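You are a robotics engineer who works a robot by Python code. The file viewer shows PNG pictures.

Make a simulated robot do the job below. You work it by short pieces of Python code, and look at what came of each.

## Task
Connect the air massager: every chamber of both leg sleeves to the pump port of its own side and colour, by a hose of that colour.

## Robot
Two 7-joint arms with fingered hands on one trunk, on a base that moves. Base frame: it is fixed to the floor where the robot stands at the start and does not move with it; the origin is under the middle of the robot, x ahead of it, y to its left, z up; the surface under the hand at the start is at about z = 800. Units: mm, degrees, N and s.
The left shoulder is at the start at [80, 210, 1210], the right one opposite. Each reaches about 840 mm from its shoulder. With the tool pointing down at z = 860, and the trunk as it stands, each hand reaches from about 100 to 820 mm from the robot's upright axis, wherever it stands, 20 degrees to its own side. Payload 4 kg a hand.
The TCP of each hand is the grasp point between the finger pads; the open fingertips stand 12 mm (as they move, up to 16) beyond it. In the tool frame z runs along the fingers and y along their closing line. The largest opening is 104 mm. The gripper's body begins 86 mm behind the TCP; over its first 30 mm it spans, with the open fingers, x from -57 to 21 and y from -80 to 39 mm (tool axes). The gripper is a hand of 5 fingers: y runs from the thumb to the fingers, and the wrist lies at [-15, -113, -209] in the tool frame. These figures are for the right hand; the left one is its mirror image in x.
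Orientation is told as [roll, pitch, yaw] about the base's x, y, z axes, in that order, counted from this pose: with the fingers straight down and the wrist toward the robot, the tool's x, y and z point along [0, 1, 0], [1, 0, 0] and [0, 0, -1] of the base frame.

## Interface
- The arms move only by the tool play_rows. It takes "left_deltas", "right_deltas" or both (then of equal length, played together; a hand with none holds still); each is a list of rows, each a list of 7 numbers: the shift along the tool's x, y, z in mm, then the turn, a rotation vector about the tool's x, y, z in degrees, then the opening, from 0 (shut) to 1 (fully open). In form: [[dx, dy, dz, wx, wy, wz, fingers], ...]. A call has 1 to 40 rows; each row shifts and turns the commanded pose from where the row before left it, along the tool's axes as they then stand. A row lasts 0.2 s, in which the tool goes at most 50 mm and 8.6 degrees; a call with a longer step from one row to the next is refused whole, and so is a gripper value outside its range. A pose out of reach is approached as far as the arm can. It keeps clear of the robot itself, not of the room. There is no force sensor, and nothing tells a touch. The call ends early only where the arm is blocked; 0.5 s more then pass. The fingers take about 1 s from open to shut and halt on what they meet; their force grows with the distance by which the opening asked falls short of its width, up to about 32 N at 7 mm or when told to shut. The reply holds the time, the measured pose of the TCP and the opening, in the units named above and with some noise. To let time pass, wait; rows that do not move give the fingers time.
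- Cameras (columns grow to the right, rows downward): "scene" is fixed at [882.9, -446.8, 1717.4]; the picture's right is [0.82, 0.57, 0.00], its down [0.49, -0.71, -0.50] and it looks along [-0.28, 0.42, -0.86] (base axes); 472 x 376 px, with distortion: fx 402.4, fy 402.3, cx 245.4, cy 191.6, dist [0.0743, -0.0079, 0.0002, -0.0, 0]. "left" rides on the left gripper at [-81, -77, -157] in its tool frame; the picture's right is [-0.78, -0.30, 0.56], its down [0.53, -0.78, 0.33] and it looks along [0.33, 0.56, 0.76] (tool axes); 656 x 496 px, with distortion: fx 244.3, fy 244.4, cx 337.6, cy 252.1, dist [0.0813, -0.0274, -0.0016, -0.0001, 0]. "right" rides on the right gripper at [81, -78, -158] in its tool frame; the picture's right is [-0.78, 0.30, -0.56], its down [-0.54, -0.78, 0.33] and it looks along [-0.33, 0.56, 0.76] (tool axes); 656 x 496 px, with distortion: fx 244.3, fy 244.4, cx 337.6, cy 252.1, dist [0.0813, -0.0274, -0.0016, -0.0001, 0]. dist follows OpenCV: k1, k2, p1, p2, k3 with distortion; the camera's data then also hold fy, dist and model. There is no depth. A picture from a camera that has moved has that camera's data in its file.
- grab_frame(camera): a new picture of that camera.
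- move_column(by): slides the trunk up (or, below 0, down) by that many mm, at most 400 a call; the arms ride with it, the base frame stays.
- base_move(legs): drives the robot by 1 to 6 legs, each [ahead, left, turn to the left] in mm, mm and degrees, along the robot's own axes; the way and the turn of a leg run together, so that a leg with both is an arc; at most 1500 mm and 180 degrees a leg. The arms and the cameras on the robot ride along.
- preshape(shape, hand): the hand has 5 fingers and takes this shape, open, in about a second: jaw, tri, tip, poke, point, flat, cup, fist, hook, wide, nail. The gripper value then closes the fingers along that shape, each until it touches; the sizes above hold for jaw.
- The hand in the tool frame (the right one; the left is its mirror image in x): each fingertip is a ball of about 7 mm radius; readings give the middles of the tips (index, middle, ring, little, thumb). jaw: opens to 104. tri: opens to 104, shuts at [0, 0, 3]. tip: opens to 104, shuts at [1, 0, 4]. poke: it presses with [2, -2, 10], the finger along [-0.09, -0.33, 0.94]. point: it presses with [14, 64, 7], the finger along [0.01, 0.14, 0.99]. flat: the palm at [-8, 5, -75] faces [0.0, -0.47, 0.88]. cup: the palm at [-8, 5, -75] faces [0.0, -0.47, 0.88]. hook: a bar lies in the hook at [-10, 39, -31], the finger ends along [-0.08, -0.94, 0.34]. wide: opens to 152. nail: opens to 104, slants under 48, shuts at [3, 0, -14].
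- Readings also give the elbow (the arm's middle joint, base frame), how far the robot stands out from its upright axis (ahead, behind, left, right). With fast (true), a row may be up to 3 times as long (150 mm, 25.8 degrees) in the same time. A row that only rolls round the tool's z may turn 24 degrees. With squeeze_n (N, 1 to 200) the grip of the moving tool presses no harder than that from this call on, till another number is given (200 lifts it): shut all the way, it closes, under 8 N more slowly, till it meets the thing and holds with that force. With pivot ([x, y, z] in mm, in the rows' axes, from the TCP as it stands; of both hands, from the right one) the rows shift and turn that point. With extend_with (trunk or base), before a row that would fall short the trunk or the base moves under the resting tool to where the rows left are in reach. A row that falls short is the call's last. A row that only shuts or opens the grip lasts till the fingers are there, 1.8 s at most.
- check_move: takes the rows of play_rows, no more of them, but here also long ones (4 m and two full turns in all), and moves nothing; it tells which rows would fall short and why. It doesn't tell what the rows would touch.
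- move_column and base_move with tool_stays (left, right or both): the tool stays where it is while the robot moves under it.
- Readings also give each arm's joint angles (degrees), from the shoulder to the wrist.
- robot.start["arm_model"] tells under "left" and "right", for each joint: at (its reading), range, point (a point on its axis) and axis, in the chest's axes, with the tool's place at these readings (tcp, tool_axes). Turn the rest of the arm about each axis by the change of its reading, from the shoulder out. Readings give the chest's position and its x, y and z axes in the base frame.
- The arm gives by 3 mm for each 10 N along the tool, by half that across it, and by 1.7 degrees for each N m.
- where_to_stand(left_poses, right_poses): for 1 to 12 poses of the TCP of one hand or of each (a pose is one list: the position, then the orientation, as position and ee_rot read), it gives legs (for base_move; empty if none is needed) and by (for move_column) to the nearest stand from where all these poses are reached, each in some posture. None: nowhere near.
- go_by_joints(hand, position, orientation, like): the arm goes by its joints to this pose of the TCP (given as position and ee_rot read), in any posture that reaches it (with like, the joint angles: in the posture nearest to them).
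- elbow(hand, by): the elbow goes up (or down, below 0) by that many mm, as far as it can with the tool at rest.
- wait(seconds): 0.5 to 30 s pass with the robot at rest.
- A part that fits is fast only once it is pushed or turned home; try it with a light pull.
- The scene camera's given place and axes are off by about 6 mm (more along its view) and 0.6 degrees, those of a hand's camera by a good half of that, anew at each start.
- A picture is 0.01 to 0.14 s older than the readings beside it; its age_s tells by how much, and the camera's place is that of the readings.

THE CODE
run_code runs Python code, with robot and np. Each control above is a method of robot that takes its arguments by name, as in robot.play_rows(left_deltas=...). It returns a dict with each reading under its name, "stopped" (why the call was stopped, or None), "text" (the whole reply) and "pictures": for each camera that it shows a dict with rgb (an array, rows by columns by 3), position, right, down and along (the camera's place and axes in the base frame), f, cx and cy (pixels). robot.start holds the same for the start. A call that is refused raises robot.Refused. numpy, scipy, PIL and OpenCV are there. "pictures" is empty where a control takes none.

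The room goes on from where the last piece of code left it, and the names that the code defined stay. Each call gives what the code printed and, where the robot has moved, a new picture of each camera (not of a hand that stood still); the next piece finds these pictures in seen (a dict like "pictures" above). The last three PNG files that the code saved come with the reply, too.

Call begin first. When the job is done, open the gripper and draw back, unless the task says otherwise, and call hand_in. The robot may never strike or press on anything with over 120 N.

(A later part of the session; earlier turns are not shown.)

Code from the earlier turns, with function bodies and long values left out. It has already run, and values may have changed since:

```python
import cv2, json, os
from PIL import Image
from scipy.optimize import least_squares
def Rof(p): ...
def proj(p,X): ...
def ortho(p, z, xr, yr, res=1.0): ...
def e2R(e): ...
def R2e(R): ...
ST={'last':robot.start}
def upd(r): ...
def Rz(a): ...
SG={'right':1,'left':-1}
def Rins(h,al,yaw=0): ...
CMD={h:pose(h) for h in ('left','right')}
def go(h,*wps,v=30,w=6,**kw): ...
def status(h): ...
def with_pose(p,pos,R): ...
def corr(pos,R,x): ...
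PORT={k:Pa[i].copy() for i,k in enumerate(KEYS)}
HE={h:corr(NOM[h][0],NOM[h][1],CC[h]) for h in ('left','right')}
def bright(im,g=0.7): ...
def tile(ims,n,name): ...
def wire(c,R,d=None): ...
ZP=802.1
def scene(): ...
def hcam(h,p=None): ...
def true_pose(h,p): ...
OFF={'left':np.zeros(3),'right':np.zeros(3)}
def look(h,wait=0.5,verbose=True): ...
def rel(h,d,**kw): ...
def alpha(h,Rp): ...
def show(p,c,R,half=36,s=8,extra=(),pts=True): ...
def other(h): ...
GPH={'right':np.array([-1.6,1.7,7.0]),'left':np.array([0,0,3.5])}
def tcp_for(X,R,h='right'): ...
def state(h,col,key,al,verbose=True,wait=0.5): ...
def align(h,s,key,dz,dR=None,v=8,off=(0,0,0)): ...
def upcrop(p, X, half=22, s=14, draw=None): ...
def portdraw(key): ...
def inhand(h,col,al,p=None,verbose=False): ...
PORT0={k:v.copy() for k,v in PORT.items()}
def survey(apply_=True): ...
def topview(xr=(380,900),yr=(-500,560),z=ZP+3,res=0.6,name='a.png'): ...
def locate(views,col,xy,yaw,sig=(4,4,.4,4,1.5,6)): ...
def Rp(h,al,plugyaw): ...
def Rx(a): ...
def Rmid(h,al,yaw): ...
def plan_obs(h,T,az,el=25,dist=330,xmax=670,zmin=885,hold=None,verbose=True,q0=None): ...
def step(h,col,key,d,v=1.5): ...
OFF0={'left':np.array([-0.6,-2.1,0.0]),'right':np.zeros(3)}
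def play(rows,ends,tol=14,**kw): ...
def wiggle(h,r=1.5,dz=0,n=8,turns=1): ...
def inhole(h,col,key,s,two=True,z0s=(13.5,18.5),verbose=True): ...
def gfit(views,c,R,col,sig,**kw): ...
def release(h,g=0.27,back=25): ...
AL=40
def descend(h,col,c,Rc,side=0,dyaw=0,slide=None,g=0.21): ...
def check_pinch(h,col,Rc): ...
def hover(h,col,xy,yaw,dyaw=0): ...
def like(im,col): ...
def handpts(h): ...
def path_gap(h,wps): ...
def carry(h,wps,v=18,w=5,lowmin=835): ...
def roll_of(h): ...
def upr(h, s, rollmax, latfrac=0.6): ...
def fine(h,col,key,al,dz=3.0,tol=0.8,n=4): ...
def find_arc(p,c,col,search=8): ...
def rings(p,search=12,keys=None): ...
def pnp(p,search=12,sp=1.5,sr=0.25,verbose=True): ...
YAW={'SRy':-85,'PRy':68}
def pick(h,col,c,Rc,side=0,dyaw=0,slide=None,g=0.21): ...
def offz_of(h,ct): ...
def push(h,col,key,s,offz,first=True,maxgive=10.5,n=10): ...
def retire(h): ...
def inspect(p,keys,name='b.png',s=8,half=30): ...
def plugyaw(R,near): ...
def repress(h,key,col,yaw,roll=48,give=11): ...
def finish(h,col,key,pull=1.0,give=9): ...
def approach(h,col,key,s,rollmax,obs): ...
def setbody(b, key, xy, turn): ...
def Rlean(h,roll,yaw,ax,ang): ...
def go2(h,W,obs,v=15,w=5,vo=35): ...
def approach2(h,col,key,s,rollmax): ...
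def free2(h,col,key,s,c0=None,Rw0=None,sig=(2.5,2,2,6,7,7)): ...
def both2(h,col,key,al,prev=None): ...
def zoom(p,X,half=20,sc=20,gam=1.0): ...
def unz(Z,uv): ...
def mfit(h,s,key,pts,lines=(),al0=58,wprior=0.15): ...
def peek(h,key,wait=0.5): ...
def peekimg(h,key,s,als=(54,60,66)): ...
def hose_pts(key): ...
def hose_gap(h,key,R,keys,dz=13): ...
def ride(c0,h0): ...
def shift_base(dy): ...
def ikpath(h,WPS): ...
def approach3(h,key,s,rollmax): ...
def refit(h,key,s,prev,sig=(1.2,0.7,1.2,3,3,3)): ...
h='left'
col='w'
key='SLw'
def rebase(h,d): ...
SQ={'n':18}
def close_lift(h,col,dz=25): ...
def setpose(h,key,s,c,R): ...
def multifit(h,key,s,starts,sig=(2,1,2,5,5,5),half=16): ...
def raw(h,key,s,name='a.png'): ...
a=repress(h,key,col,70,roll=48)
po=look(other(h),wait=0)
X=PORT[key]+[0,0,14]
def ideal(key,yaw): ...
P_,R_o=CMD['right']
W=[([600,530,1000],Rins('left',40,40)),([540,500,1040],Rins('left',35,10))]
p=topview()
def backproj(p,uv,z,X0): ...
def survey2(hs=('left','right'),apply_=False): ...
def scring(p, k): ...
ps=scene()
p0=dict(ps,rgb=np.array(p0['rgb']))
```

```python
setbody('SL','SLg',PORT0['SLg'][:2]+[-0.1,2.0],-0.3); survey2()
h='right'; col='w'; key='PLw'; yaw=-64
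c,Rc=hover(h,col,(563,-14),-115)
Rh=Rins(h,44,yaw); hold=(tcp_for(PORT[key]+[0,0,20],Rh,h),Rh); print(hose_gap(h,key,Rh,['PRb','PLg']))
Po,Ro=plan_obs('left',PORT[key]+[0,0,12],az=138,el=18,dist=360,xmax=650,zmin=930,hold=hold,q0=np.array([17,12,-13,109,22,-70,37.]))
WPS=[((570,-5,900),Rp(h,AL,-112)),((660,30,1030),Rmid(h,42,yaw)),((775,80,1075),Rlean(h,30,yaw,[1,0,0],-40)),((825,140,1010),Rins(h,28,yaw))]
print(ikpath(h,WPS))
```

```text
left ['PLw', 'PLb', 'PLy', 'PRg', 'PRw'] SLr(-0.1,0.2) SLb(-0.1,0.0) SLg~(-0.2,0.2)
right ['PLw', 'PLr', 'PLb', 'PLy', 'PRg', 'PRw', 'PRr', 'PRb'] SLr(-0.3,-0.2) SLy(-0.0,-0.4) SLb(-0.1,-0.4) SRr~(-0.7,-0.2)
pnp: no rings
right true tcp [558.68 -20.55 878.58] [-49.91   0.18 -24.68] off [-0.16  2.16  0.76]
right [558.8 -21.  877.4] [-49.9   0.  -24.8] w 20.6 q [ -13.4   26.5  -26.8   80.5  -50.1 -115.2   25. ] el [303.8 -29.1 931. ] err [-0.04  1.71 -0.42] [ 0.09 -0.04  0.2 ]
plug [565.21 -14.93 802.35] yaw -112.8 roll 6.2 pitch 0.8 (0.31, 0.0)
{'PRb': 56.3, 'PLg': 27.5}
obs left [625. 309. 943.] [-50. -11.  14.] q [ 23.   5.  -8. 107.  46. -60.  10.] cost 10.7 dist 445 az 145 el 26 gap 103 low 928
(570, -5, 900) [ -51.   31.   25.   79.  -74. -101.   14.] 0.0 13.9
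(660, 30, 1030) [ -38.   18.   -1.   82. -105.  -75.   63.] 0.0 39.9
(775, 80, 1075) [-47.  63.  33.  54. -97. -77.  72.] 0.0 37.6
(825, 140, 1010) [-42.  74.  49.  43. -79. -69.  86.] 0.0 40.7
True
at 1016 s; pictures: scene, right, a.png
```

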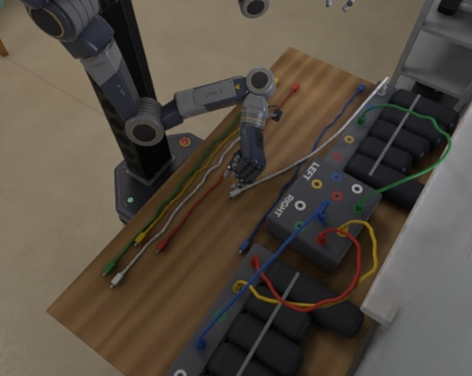

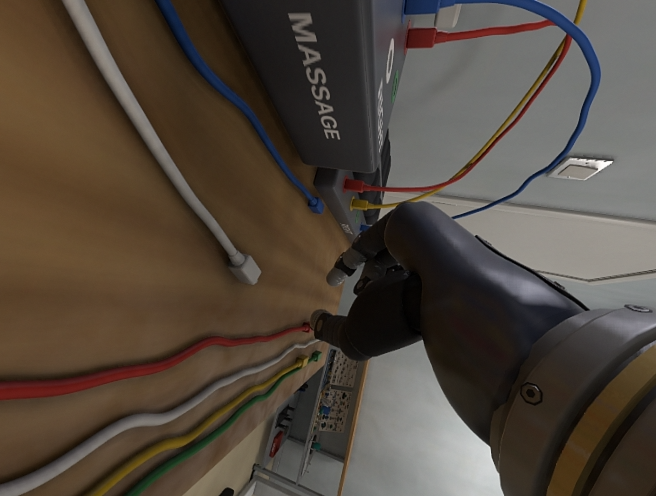

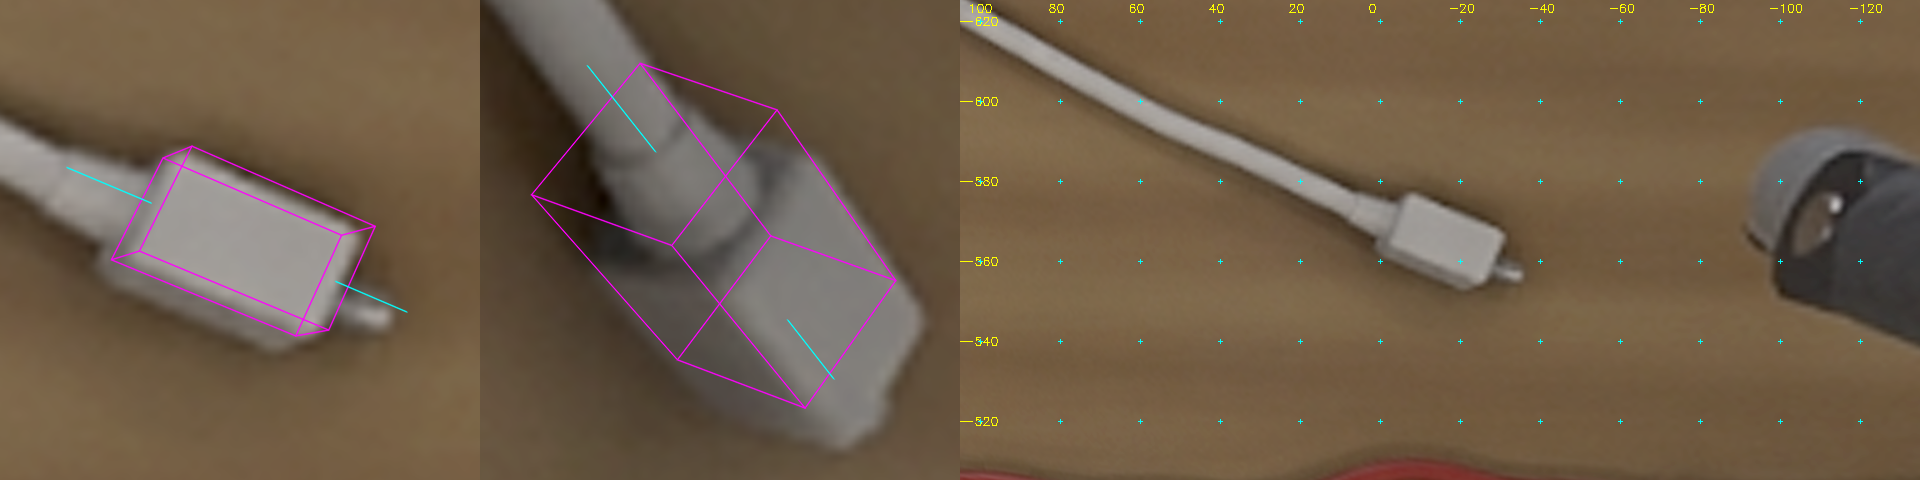

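```python
c=np.array([563.8,-15,ZP]); Rc=Rz(-113); print(OFF[h])
OFF[h]=np.array([0.2,3.5,-1.3])
d=descend(h,col,c,Rc); Image.fromarray(ST['img']).save('a.png')
```

```text
[-1.02  1.63  3.45]
plug from pinch (along, across, up) [ 4.93 -3.35  0.66] (0.29, 0.0) err [0.09 2.85 2.13] [-0.09  0.04 -0.1 ]
at 1020 s; pictures: scene, right, a.png
```

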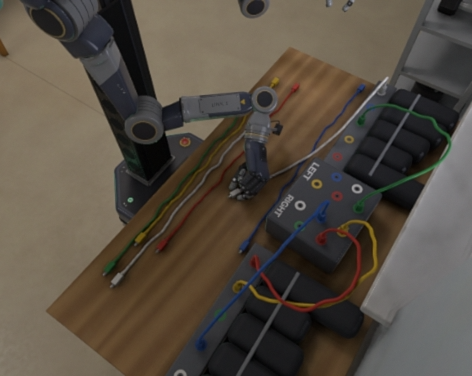

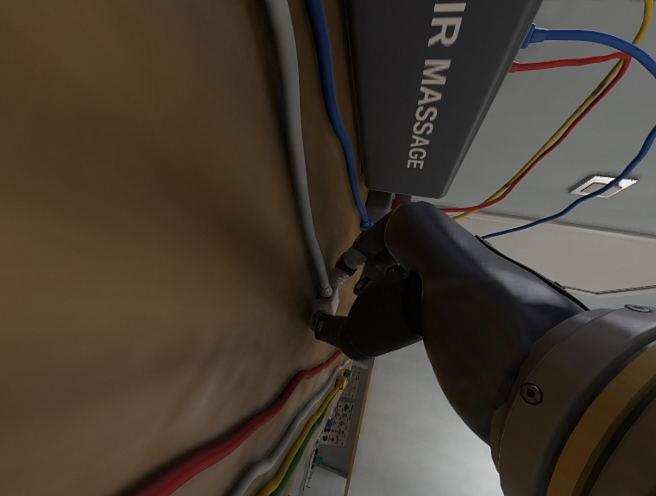

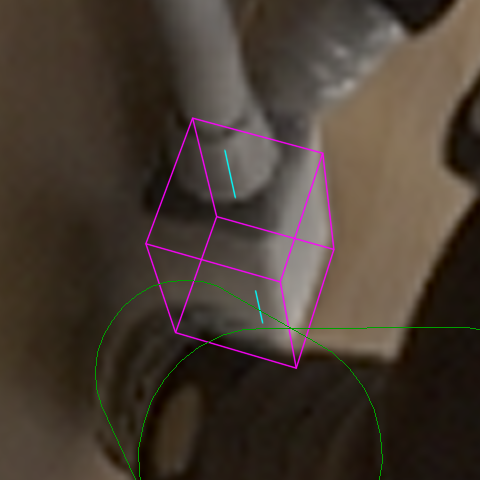

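```python
rel(h,Rc@np.array([1.3,0,-0.3]),v=2); SQ['n']=25
al=close_lift(h,col); status(h); Image.fromarray(ST['img2']).save('a.png')
```

```text
held [-3.75 -0.19  5.75] [34.91  8.66] (0.28, 0.0) [1.8, 11.1, 4.8] [1.0, -11.6, 2.6]
right [564.7  -9.7 834. ] [-50.1   0.2 -23. ] w 9.1 q [ -15.6   25.5  -26.5   72.8  -48.  -109.9   31.9] el [297.8 -26.9 931.6] err [-0.3   1.15  0.53] [-0.01  0.22  0.  ]
at 1024 s; pictures: scene, right, a.png
```

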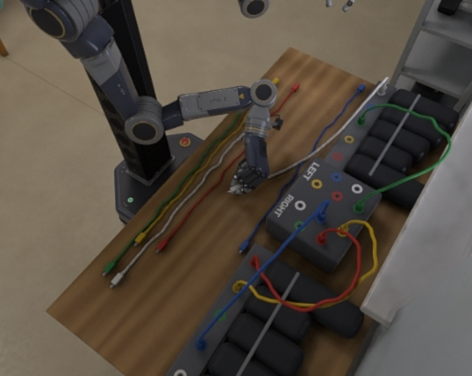

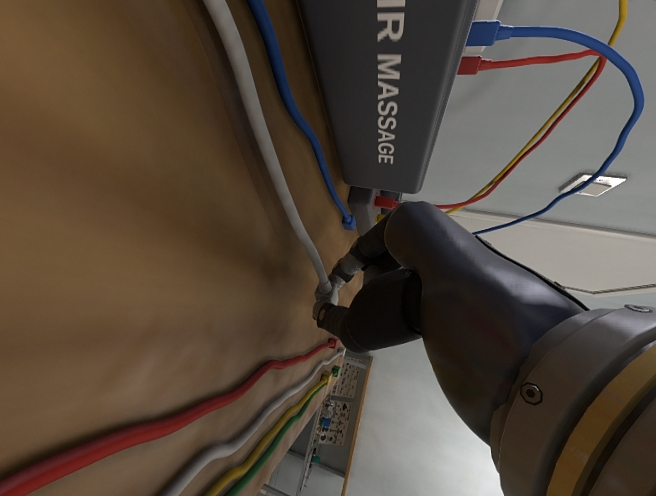

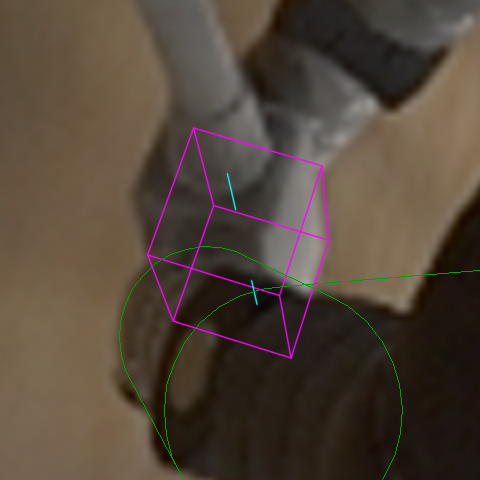

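```python
like_old=like
def like(im,col):
    if col=='w':
        im=np.asarray(im,float); s=im.sum(-1)+12; sat=(im.max(-1)-im.min(-1))/s
        return np.clip((0.135-sat)/0.05,0,1)*np.clip((s/3-18)/20,0,1)
    return like_old(im,col)
p=hcam(h); ct,Rpt,pt=inhand(h,col,AL+2,p); print(ct-GPH[h],np.array(alpha(h,Rpt)),ST['gs'])
u=proj(pt,ct).astype(int); L=like(p['rgb'][u[1]-30:u[1]+30,u[0]-30:u[0]+30],'w')
tile([show(pt,ct,Rpt,30,8),cv2.resize(np.dstack([L*255]*3).astype(np.uint8),None,fx=8,fy=8)],2,'a.png')
```

```text
[ 0.15 -0.02  1.36] [40.17 -0.99] (0.44, 0.0)
at 1024 s; pictures: a.png
```

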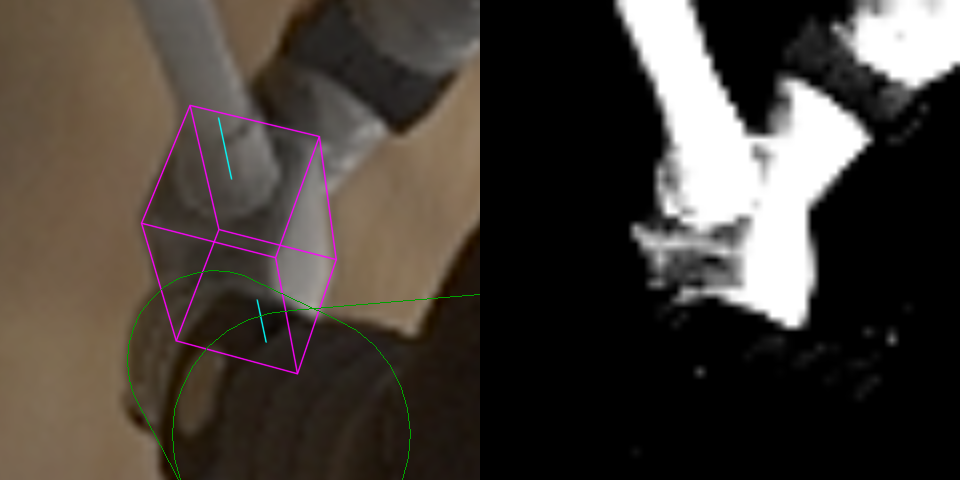

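```python
al=40.2
WPS[0]=(WPS[0][0],CMD[h][1])
carry(h,WPS,v=20,w=6)
f=ST['last'][h+'_fingertips']; print(f[0],f[4])
pr=hcam('left'); Image.fromarray(bright(pr['rgb'])).save('b.png'); print(path_gap('left',[(Po,Ro)]))
s=state(h,col,key,al+4,wait=0); Image.fromarray(s['img']).save('a.png')
```

```text
path gap, low 219 854
right [ 822.7  143.  1017.4] [ 28.1  -0.3 -64. ] w 10.1 q [-29.2  66.5   7.3  44.8 -43.6 -82.9  92.7] el [ 418.8   86.1 1072.7] err [0.13 2.29 0.47] [-0.23 -0.22  0.  ]
[1.7, 11.5, 4.4] [2.8, -11.9, 3.2]
(148, 958)
pnp right PLb PLy SLr~ shift [1.25 0.06 0.26] rot [ 0.11 -0.04  0.01] rms 0.06
right true tcp [ 823.59  142.17 1018.34] [ 28.19  -0.38 -63.81] off [1.02 1.47 1.4 ]
in hand [-1.47  1.62  8.92] [53.51  0.82] n [] | tip-port [ -7.49  12.41 108.79] axis [-0.37 -0.21 -0.9 ] | err [0.13 2.29 0.47] [-0.23 -0.22  0.  ]
at 1032 s; pictures: scene, right, b.png, a.png
```

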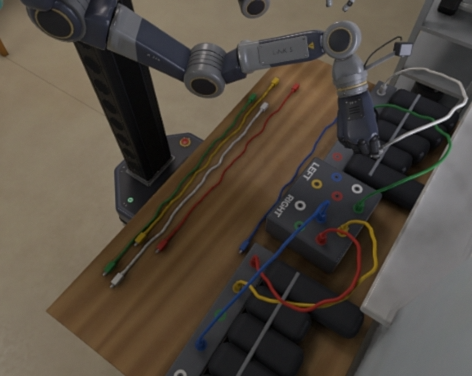

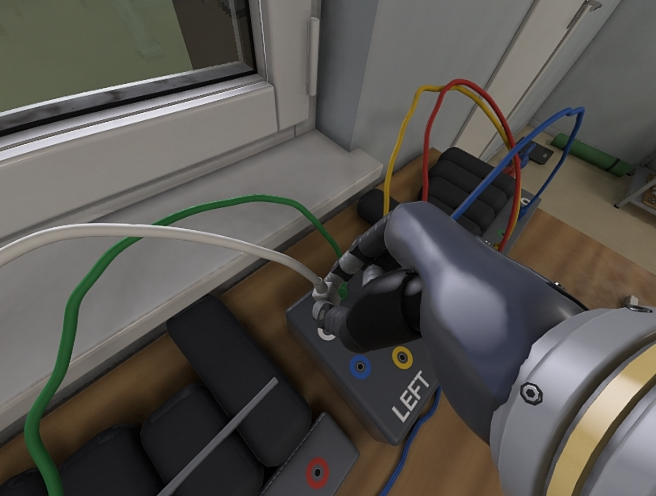

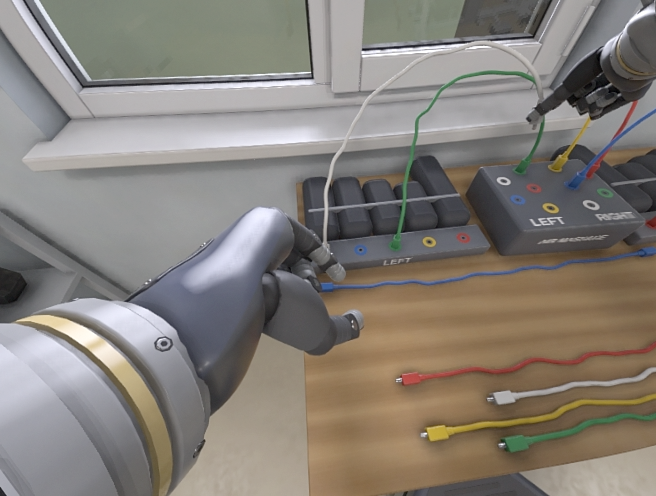

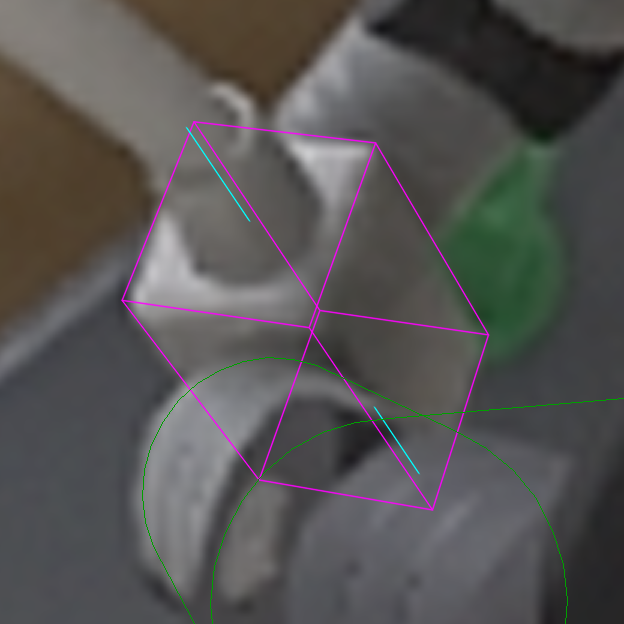

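```python
Rh=Rins(h,46,yaw)
go2(h,[(tcp_for(PORT[key]+[2,2,42],Rh,h)-OFF[h],Rh)],[(Po,Ro)],v=12,vo=40)
s=peek(h,key); s=multifit(h,key,s,[(52,0),(60,2),(68,2)],sig=(1.5,0.8,1.5,4,4,4))
```

```text
pinch-port [ 0.33  0.22 41.04] give [-0.49 -1.01 -0.07] index [1.7, 11.5, 4.4] thumb [0.6, -11.8, 2.3] e [ 46.07  -0.25 -63.9 ]
free fit: centre [ 1.55  1.45 40.45] axis [-0.08 -0.05 -1.  ] tip [-0.27  0.28 17.85] in hand [-0.89  1.13  8.59] [51.48  0.36] (0.44, 0.1)
free fit: centre [ 1.35  1.47 40.68] axis [-0.09 -0.07 -0.99] tip [-0.61 -0.1  18.12] in hand [-0.84  1.02  8.31] [52.28  1.13] (0.42, 0.0)
free fit: centre [ 1.08  1.44 41.21] axis [-0.12 -0.1  -0.99] tip [-1.71 -0.84 18.8 ] in hand [-0.63  0.93  7.76] [54.96  1.83] (0.38, 1.3)
best tip [-0.27  0.28 17.85] al 51.480960368658586 [0.446, 0.442, 0.43]
at 1036 s; pictures: scene, right, left, a.png
```

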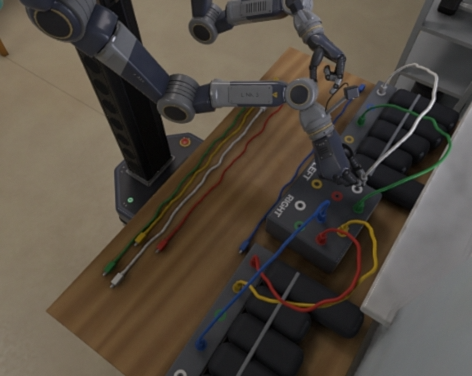

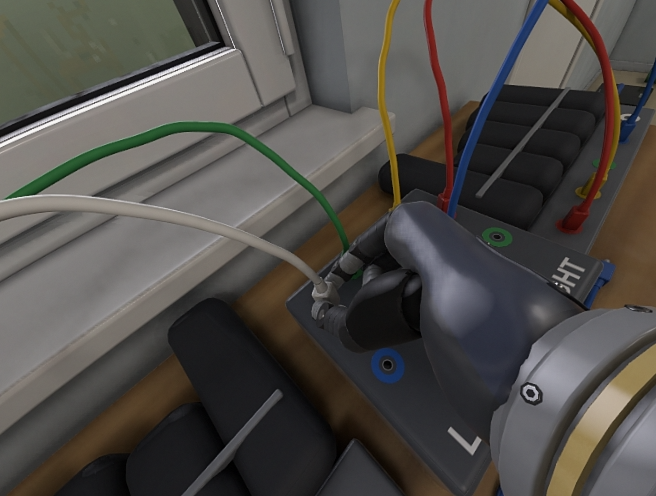

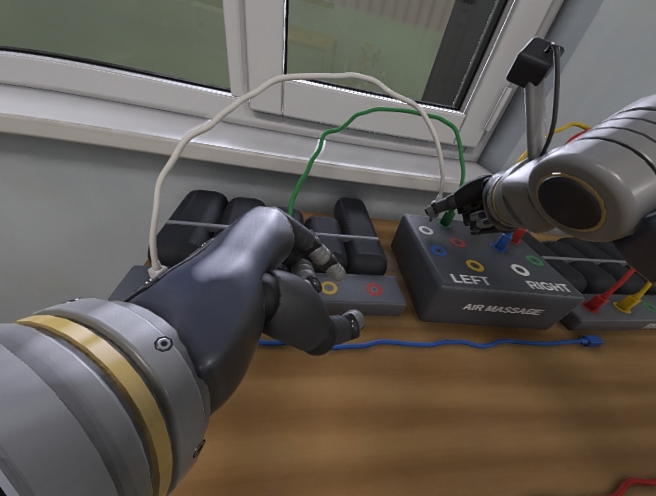

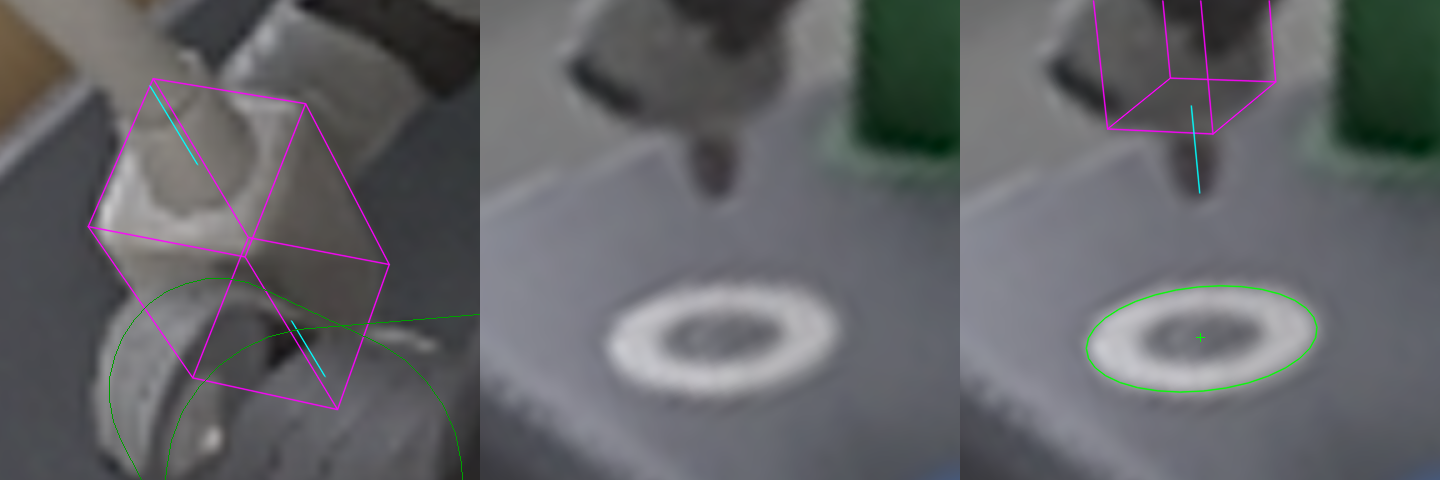

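```python
ST['oz']=offz_of(h,s['ct']); prev=s
align(h,s,key,3.2,off=(-0.2,-0.3,0),v=6)
s=peek(h,key); s=refit(h,key,s,prev); OFF0[h]=s['P']-CMD[h][0]; print(ST['oz']); tile(s['imgs'],3,'a.png')
```

```text
pinch-port [ 0.76  0.83 26.64] give [-0.12  0.18  0.17] index [1.7, 11.5, 4.4] thumb [2.1, -11.2, 3.0] e [ 46.09  -0.2  -63.85]
free fit: centre [ 2.06  2.03 26.1 ] axis [-0.07 -0.07 -1.  ] tip [0.51 0.41 3.51] in hand [-0.82  1.2   8.59] [51.4   1.75] (0.44, 0.0)
-0.595310795547077
at 1037 s; pictures: scene, right, a.png
```

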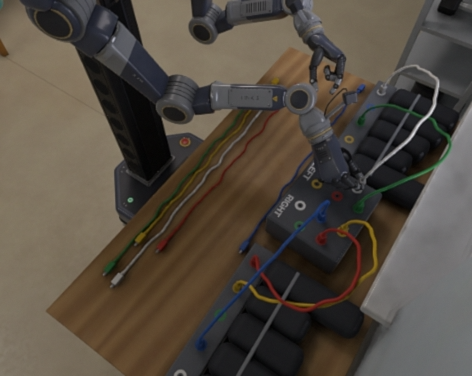

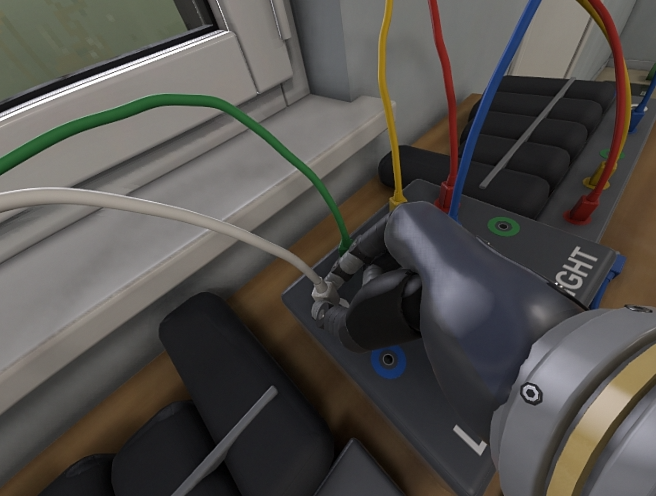

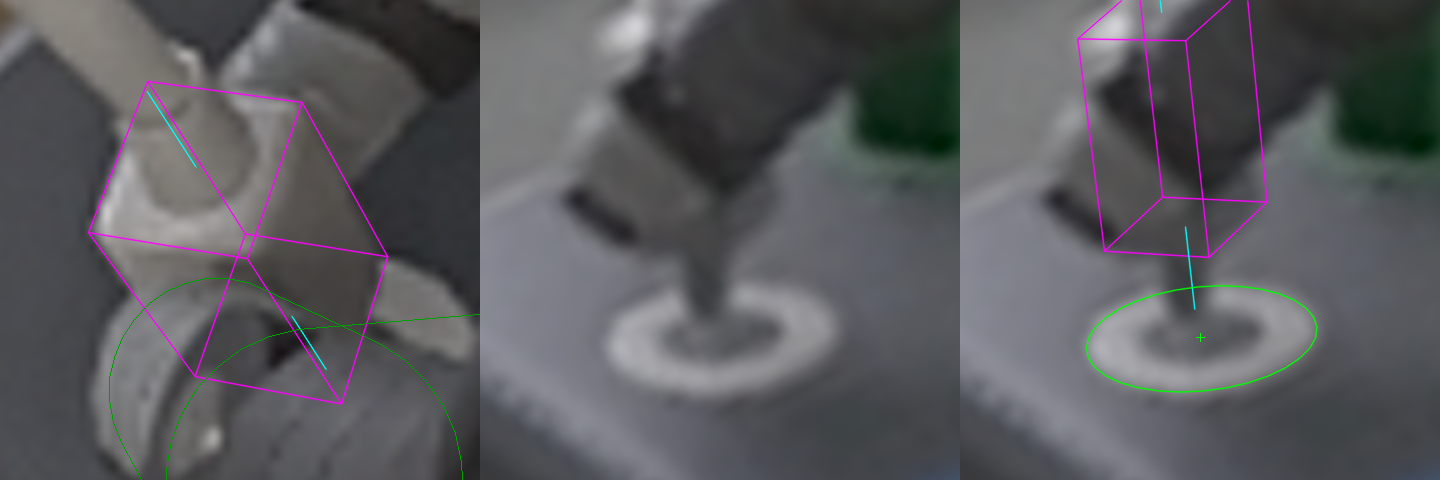

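```python
s=step(h,col,key,[-0.8,-1.1,-5.7],v=3); i1=s['himgs']; g=(s['cw']-PORT[key])[2]+ST['oz']-12.5; print(g)
if g<9.0 and s['push']<2.5:
    s=step(h,col,key,np.r_[-0.7*(s['hc']-PORT[key])[:2],-2.5],v=2)
    s=push(h,col,key,s,ST['oz'],first=False); status(h)
Image.fromarray(np.hstack(i1)).save('b.png')
```

```text
in hole: gap 9.2 centre [0.01 0.82] in hand [-1.35  0.66  7.97] cands [(0.428, 9.2), (0.427, 8.7)]
   pinch-port [-0.32 -0.5  22.19] give [-0.29 -0.23  1.24]
9.09280570164529
at 1039 s; pictures: scene, right, b.png
```

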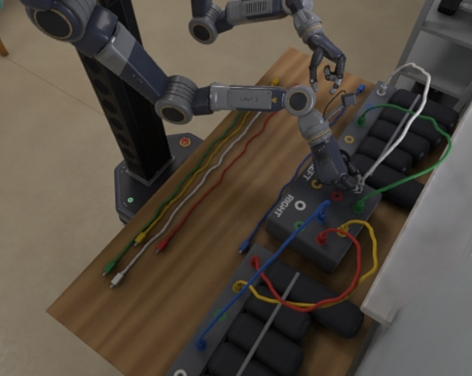

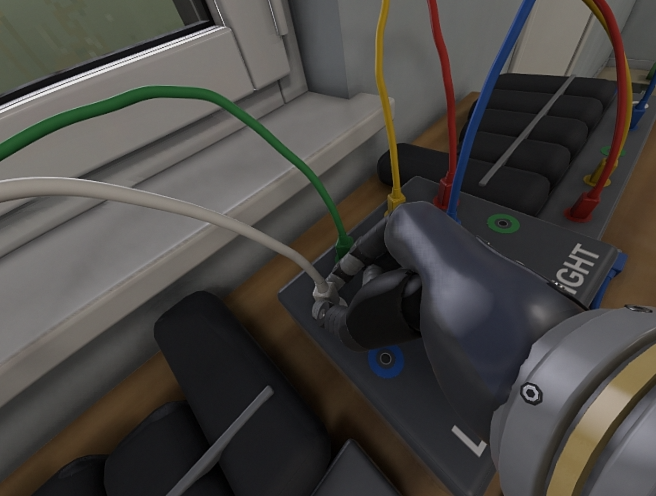

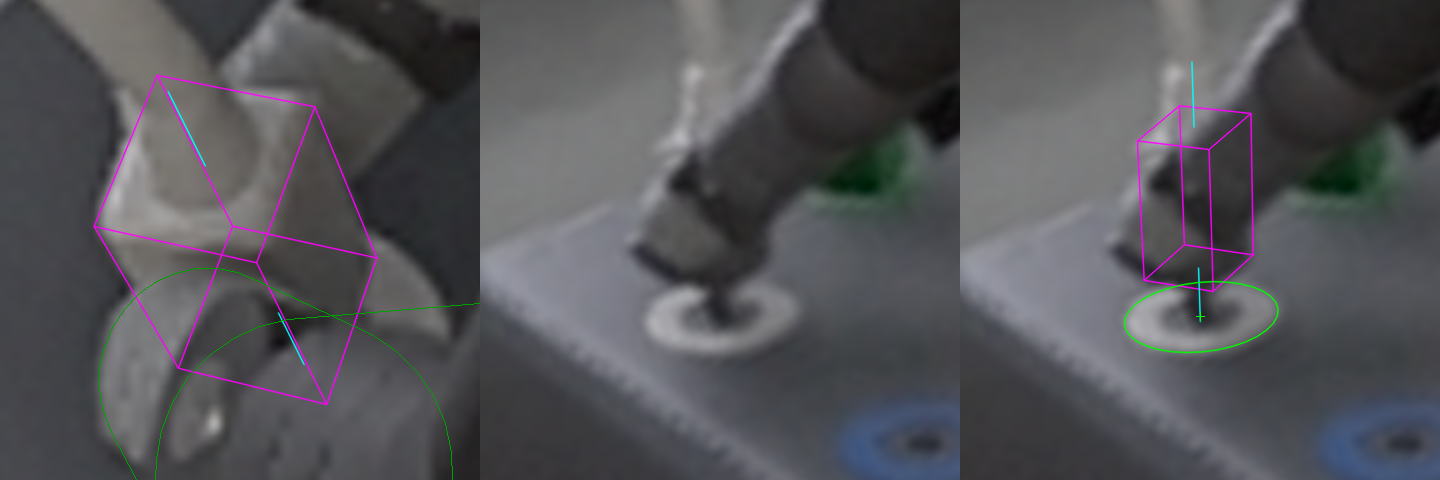

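```python
s=step(h,col,key,[-0.4,-0.7,-2.5],v=2)
s=push(h,col,key,s,ST['oz'],first=False); status(h)
```

```text
in hole: gap 7.7 centre [ 0.75 -0.21] in hand [-0.75  1.4   8.29] cands [(0.429, 7.7), (0.429, 7.6)]
   pinch-port [-0.49 -1.15 20.48] give [-0.08 -0.18  2.03]
in hole: gap 7.1 centre [-0.58 -0.59] in hand [-0.41  0.96  7.55] cands [(0.433, 7.1), (0.431, 6.5)]
   pinch-port [-1.35 -1.79 19.1 ] give [-0.42 -0.96  1.64]
   depth by hand: gap 6.0
in hole: gap 6.0 centre [0.28 0.06] in hand [-1.05  1.07  8.07] cands [(0.423, 6.0), (0.421, 6.3)]
   pinch-port [-0.48 -1.02 18.83] give [ 0.02 -0.61  4.86]
   depth by hand: gap 5.7
in hole: gap 5.7 centre [-0.11  0.3 ] in hand [-0.21  0.61  6.9 ] cands [(0.396, 5.7), (0.396, 5.4)]
   pinch-port [-0.41 -1.08 17.16] give [ 0.27 -0.62  6.67]
   depth by hand: gap 4.1
in hole: gap 5.1 centre [-1.21  0.89] in hand [1.43 0.21 4.35] cands [(0.387, 5.1), (0.383, 1.7)]
   pinch-port [-0.67 -0.55 13.56] give [-0.07  0.11  6.58]
   depth by hand: gap 0.5
in hole: gap 4.6 centre [-1.49  0.66] in hand [1.26 0.41 4.59] cands [(0.395, 4.6), (0.394, 5.0)]
   pinch-port [-1.08 -0.62 13.38] give [-0.5   0.02  9.88]
   depth by hand: gap 0.3
HOME
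right [819.8 124.1 900.6] [ 46.8  -0.4 -63.8] w 7.9 q [-27.8  42.1   6.4  55.5 -47.  -57.  113.4] el [351.2  42.3 974.3] err [-1.48  0.98 11.35] [-0.01 -0.89  0.2 ]
at 1048 s; pictures: scene, right, a.png
```

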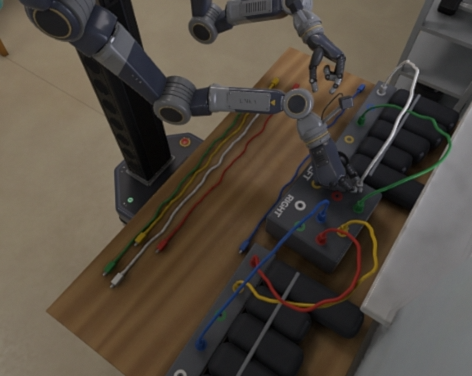

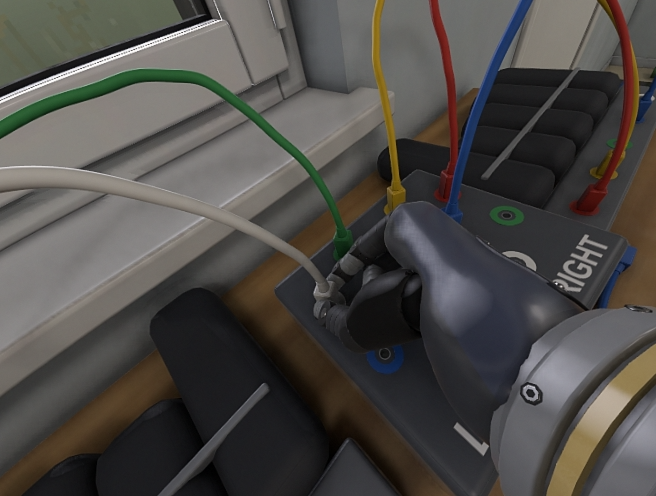

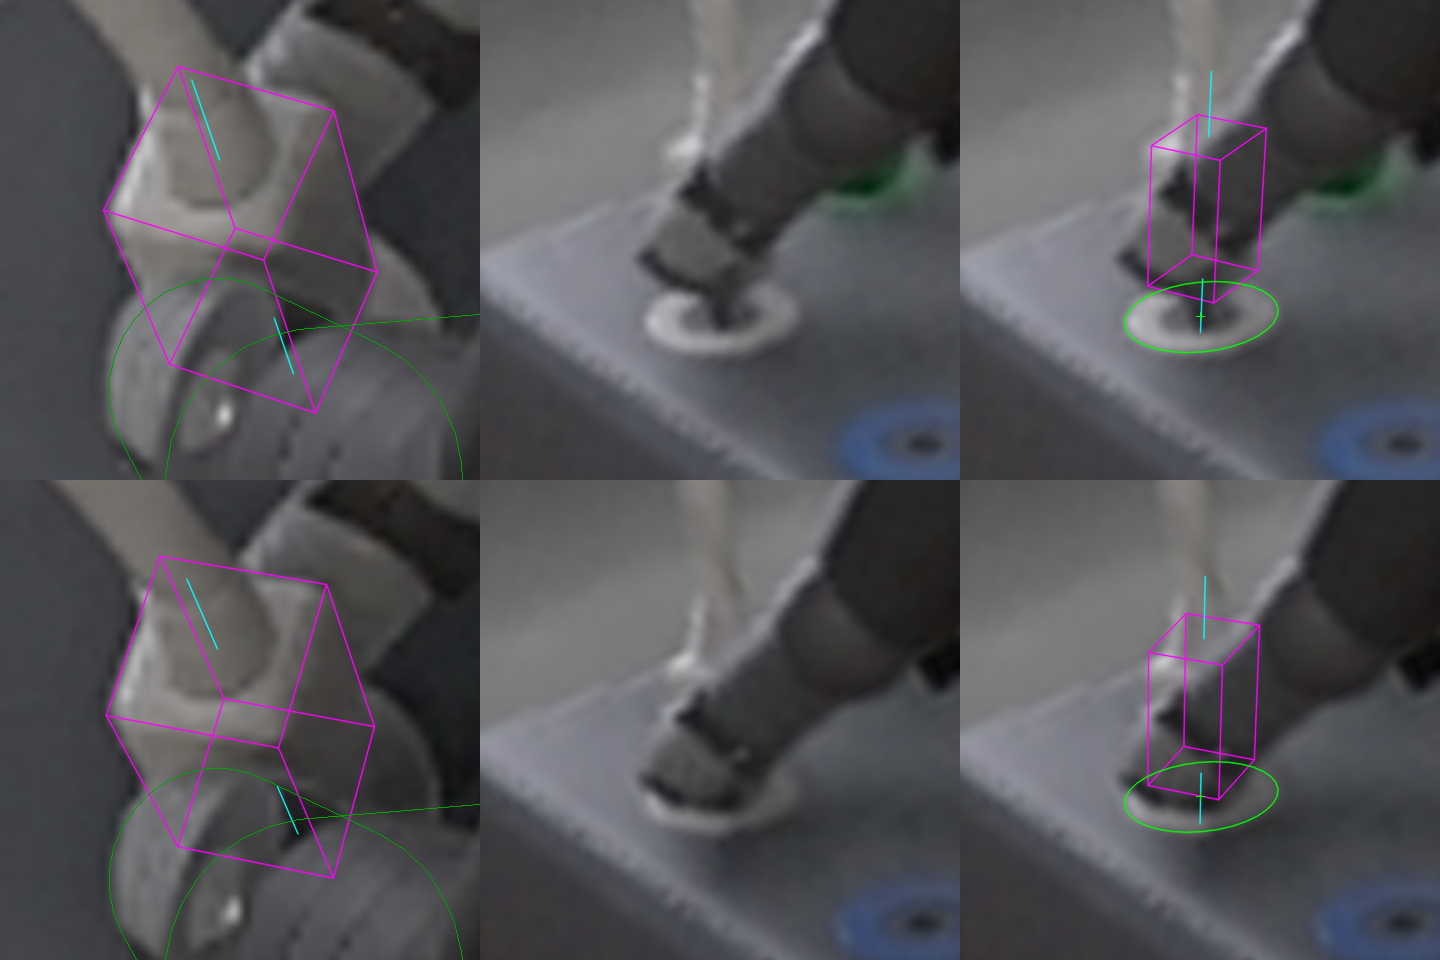

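```python
finish(h,col,key); status(h)
def check(key,hs=('right','left'),yaw=None,name='b.png'):
    yaw=YAW[key] if yaw is None else yaw; X=PORT[key]+[0,0,14]; ims=[]
    for hh in hs:
        p=look(hh,wait=0,verbose=False); d=np.linalg.norm(p['position']-X); hf=int(np.clip(round(24*244/d),12,24)); hf=[k for k in (12,15,16,20,24) if k>=hf][0]
        ims+=[upcrop(p,X,hf,240//hf),upcrop(p,X,hf,240//hf,wire(*ideal(key,yaw))+portdraw(key))]
    tile(ims,4,name)
check(key)
```

```text
press 13.3/9.8  pull 15.8/0.6  press 12.6/8.4 (pinch height/give)
pnp right PLr PLb PLw~ PLg~ PRy~ SRr~ SRg~ shift [ 1.45  1.49 -1.82] rot [ 0.03  0.12 -0.08] rms 0.17
right true tcp [758.17  90.74 955.76] [ 45.94  -0.15 -63.9 ] off [-0.19 -1.69 -0.6 ]
pnp left PLb PLy PRw SLr SLy PLw~ PLr~ PRb~ shift [-2.19  0.64 -0.48] rot [-0.11 -0.07 -0.04] rms 0.12
left true tcp [620.12 312.54 943.15] [-50.44 -11.43  13.91] off [-4.79  3.15 -0.25]
PLw gap 0.2 centre [-0.01 -0.14] axis [ 0.01 -0.01 -1.  ] score 0.51
right [757.6  91.4 957.5] [ 46.   -0.1 -63.8] w 28.9 q [-29.4  33.3   7.7  81.9 -40.5 -70.3  99.4] el [315.7  26.6 946.8] err [-0.76 -1.03  1.14] [-0.09 -0.04  0.2 ]
at 1058 s; pictures: scene, right, b.png
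```

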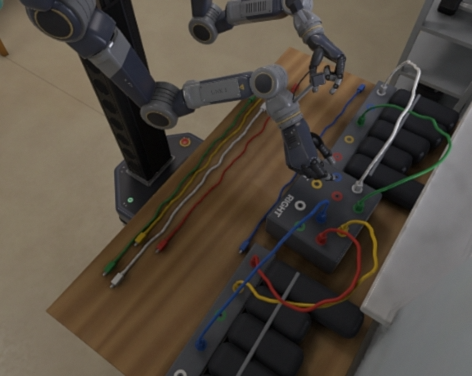

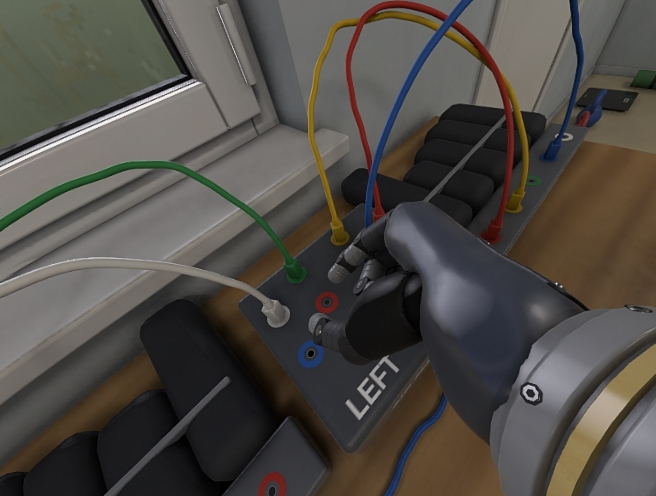

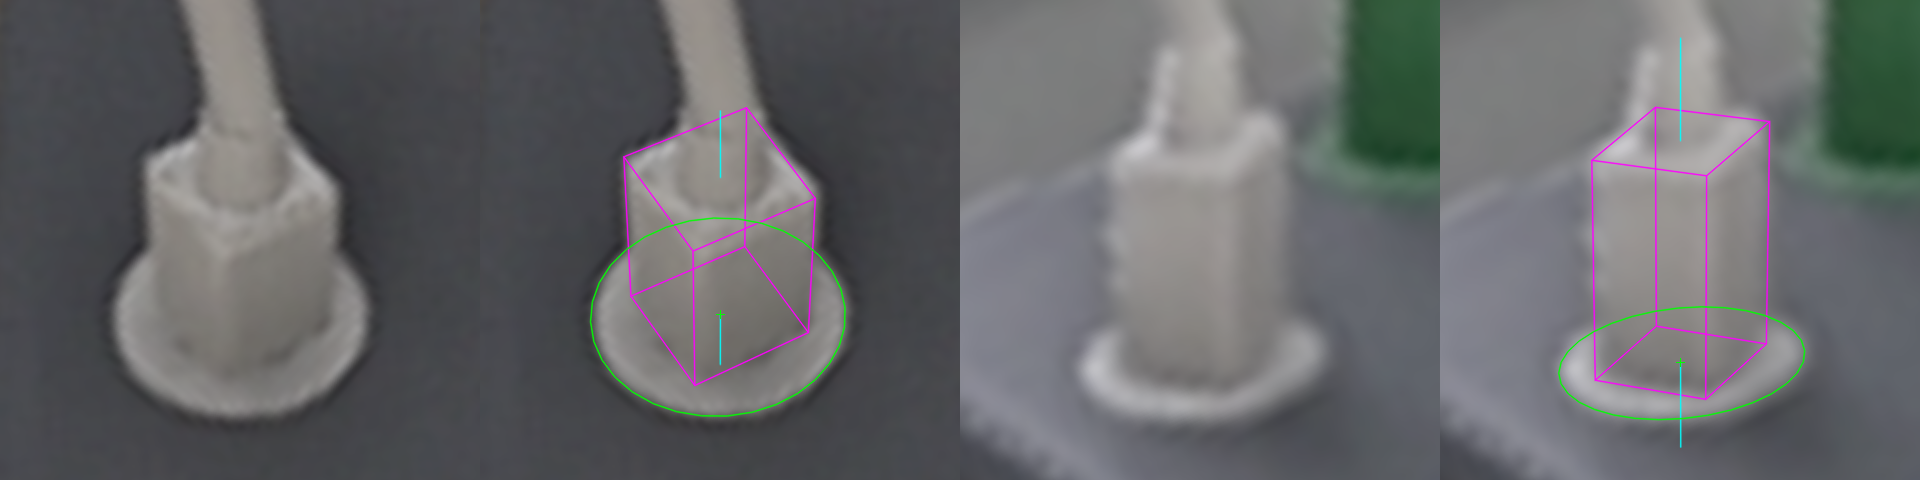

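```python
go('right',([680,50,1010],Rins('right',42,-52)),([560,-130,1030],Rins('right',45,-8)),v=30,w=7); status('right')
h='left'; col='r'; key='SLr'; yaw=82
print(path_gap(h,[([505,405,965],e2R([0,-5,0]))]))
c,Rc=hover(h,col,(502,403),90)
Rh=Rins(h,50,yaw); hold=(tcp_for(PORT[key]+[0,0,20],Rh,h),Rh)
Po,Ro=plan_obs('right',PORT[key]+[0,0,12],az=-128,el=24,dist=380,xmax=630,zmin=950,hold=hold,q0=np.array([15,8,10,98,60,-65,-10.]))
def los(hh,P,R,key):
    cp=P+R@HE[hh][0]; t=np.linspace(0,1,400)[:,None]; L=PORT[key]+[0,0,1]+t*(cp-PORT[key])
    lo,hi=np.array([688,-70,795]),np.array([878,155,880]); return round(float(np.linalg.norm(np.maximum(np.maximum(lo-L,L-hi),0),axis=1).min()),1)
print('sight clearance',los('right',Po,Ro,key))
WPS=[((510,390,880),Rp(h,AL,90)),((605,290,995),Rmid(h,46,yaw)),((685,232,920),Rins(h,52,yaw))]
print(ikpath(h,WPS))
```

```text
right [ 558.5 -127.2 1032.4] [44.9  0.  -7.9] w 29.0 q [  22.3   32.3   26.   107.    46.8 -115.8    7.1] el [326.  -93.7 946.6] err [-1.5  2.8  2.4] [-0.1   0.01  0.1 ]
(352, 958)
pnp: no rings
left true tcp [501.48 414.04 879.74] [49.61 -0.42 -0.23] off [-1.57 -1.06  0.04]
left [503.2 414.3 880.9] [49.7 -0.5 -0.2] w 20.8 q [ 26.   -9.6 -48.7 114.2 -60.  -78.8  -1.1] el [121.5 357.  917.4] err [ 0.15 -0.8   1.2 ] [-0.3 -0.5 -0.2]
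plug [501.75 407.73 802.33] yaw 90.3 roll 0.9 pitch 0.8 (0.56, 0.0)
obs right [601.  16. 967.] [ 58. -28.  -8.] q [ 13.  -0.   8. 103.  76. -60. -23.] cost 7.2 dist 453 az -135 el 29 gap 60 low 948
sight clearance 16.5
(510, 390, 880) [ 52.  -7. -79. 110. -62. -84.   1.] 0.0 31.3
(605, 290, 995) [ -24.    9.  -22.   76. -118.  -89.   90.] 0.0 26.4
(685, 232, 920) [-56.  26.  28.  84. -65. -77. 126.] 0.0 38.5
True
at 1069 s; pictures: scene, right, left, a.png
```

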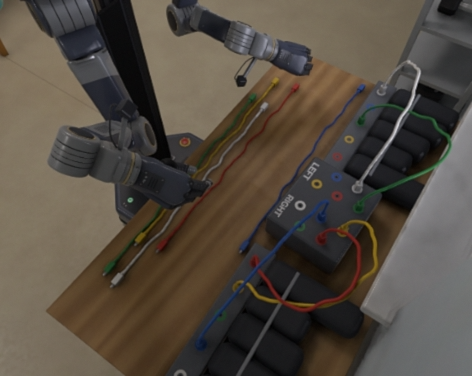

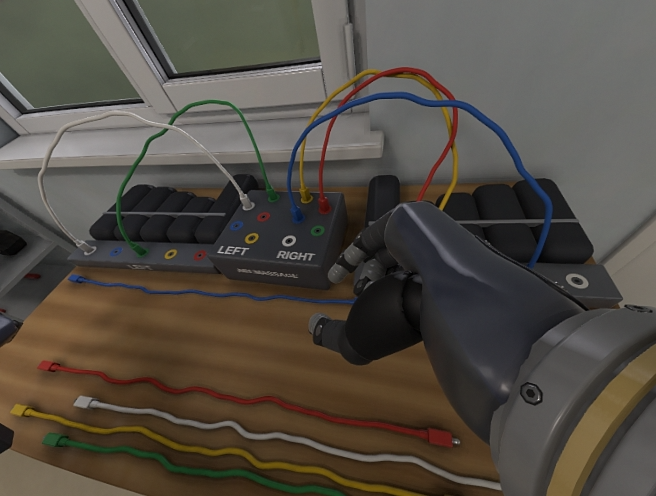

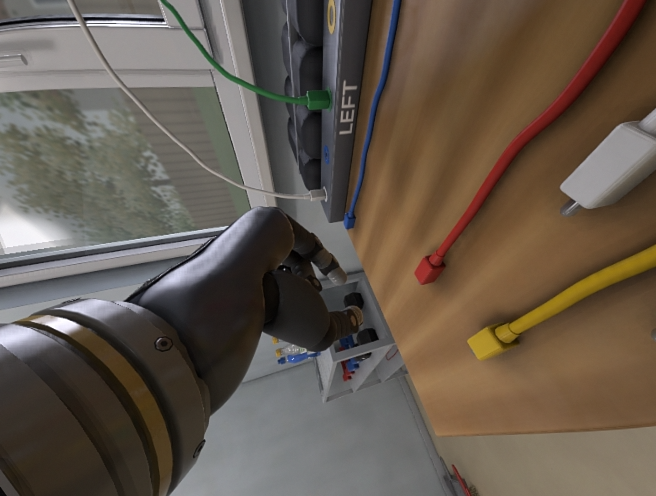

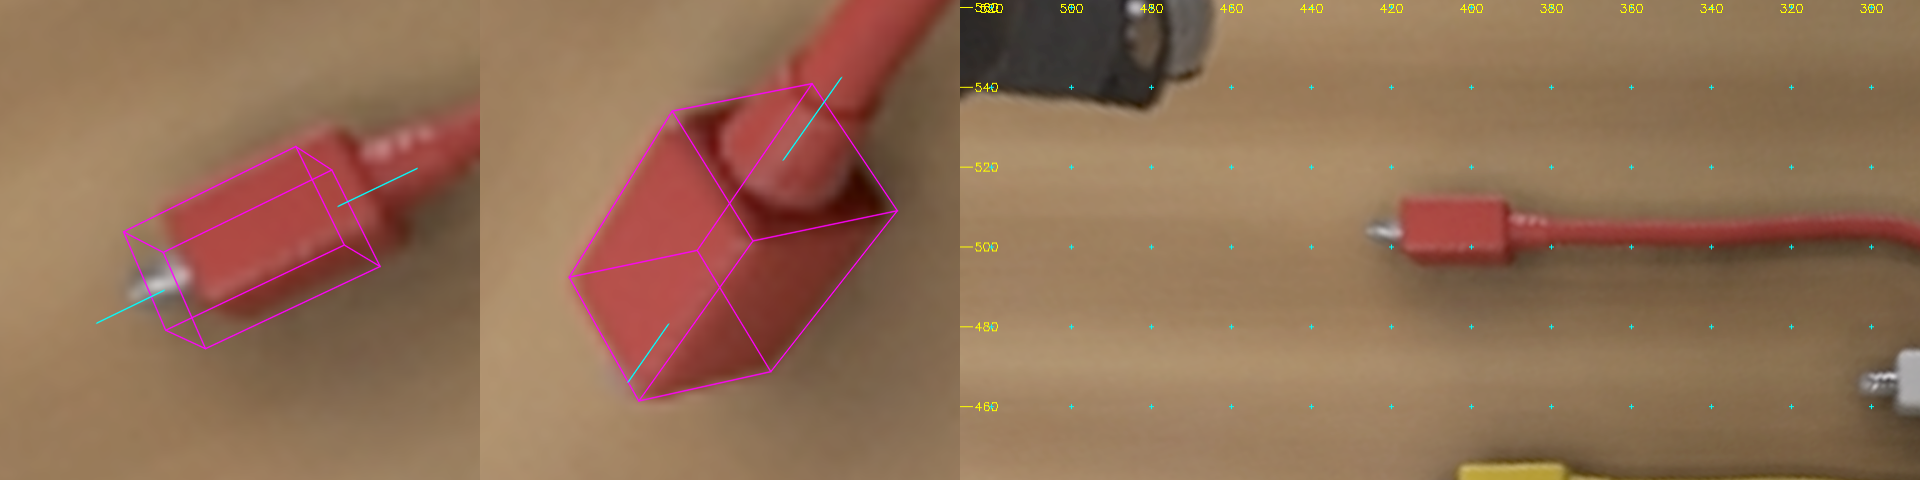

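```python
DEF={'left':(np.array([0.6,-2.3,-1.4]),np.array([0.33,0.14,0.08])),'right':(np.array([0.4,1.4,-2.0]),np.array([0.22,-0.15,-0.11]))}
def look(h,wait=0.5,verbose=True):
    if wait: upd(robot.wait(seconds=wait))
    p0=hcam(h); p=pnp(p0,verbose=verbose); ok=p is not p0
    if not ok and -SG[h]*R2e(CMD[h][1])[0]>40:
        p=with_pose(p0,*corr(p0['position'],Rof(p0),np.r_[DEF[h]])); ok=True
        if verbose: print('  (usual correction)')
    P,R=true_pose(h,p); p['pnp']=ok
    if ok: OFF[h]=P-CMD[h][0]
    if verbose: print(h,'true tcp',P,R2e(R),'off',P-CMD[h][0])
    return p
p=look(h,wait=0); c,Rc=locate([p],col,(502,403),90)
SQ['n']=26
al=pick(h,col,c,Rc); status(h)
```

```text
pnp: no rings
  (usual correction)
left true tcp [503.16 410.93 878.39] [49.45 -0.3  -0.53] off [ 0.1  -4.16 -1.31]
plug [502.37 403.06 802.16] yaw 90.2 roll 0.8 pitch 0.7 (0.79, 0.0)
plug from pinch (along, across, up) [ 0.39 -1.79 -1.6 ] (0.7, 0.0) err [-0.38  0.05  1.27] [-0.2  -0.3   0.11]
plug from pinch (along, across, up) [ 1.38 -1.07 -1.4 ] (0.68, 0.0) err [ 0.02 -0.54  0.19] [ 0.   -0.2   0.21]
held [-0.26 -0.02  2.47] [41.1   1.48] (0.58, 0.0) [-0.8, 11.2, 4.3] [0.0, -11.8, 3.0]
left [499.  395.9 834.5] [49.8 -0.3  0.3] w 6.0 q [ 23.8 -11.9 -48.1 106.1 -64.2 -75.4   8.6] el [111.2 354.9 921.3] err [ 0.12 -1.04 -0.11] [-0.2  -0.3   0.11]
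at 1077 s; pictures: scene, left, a.png
```

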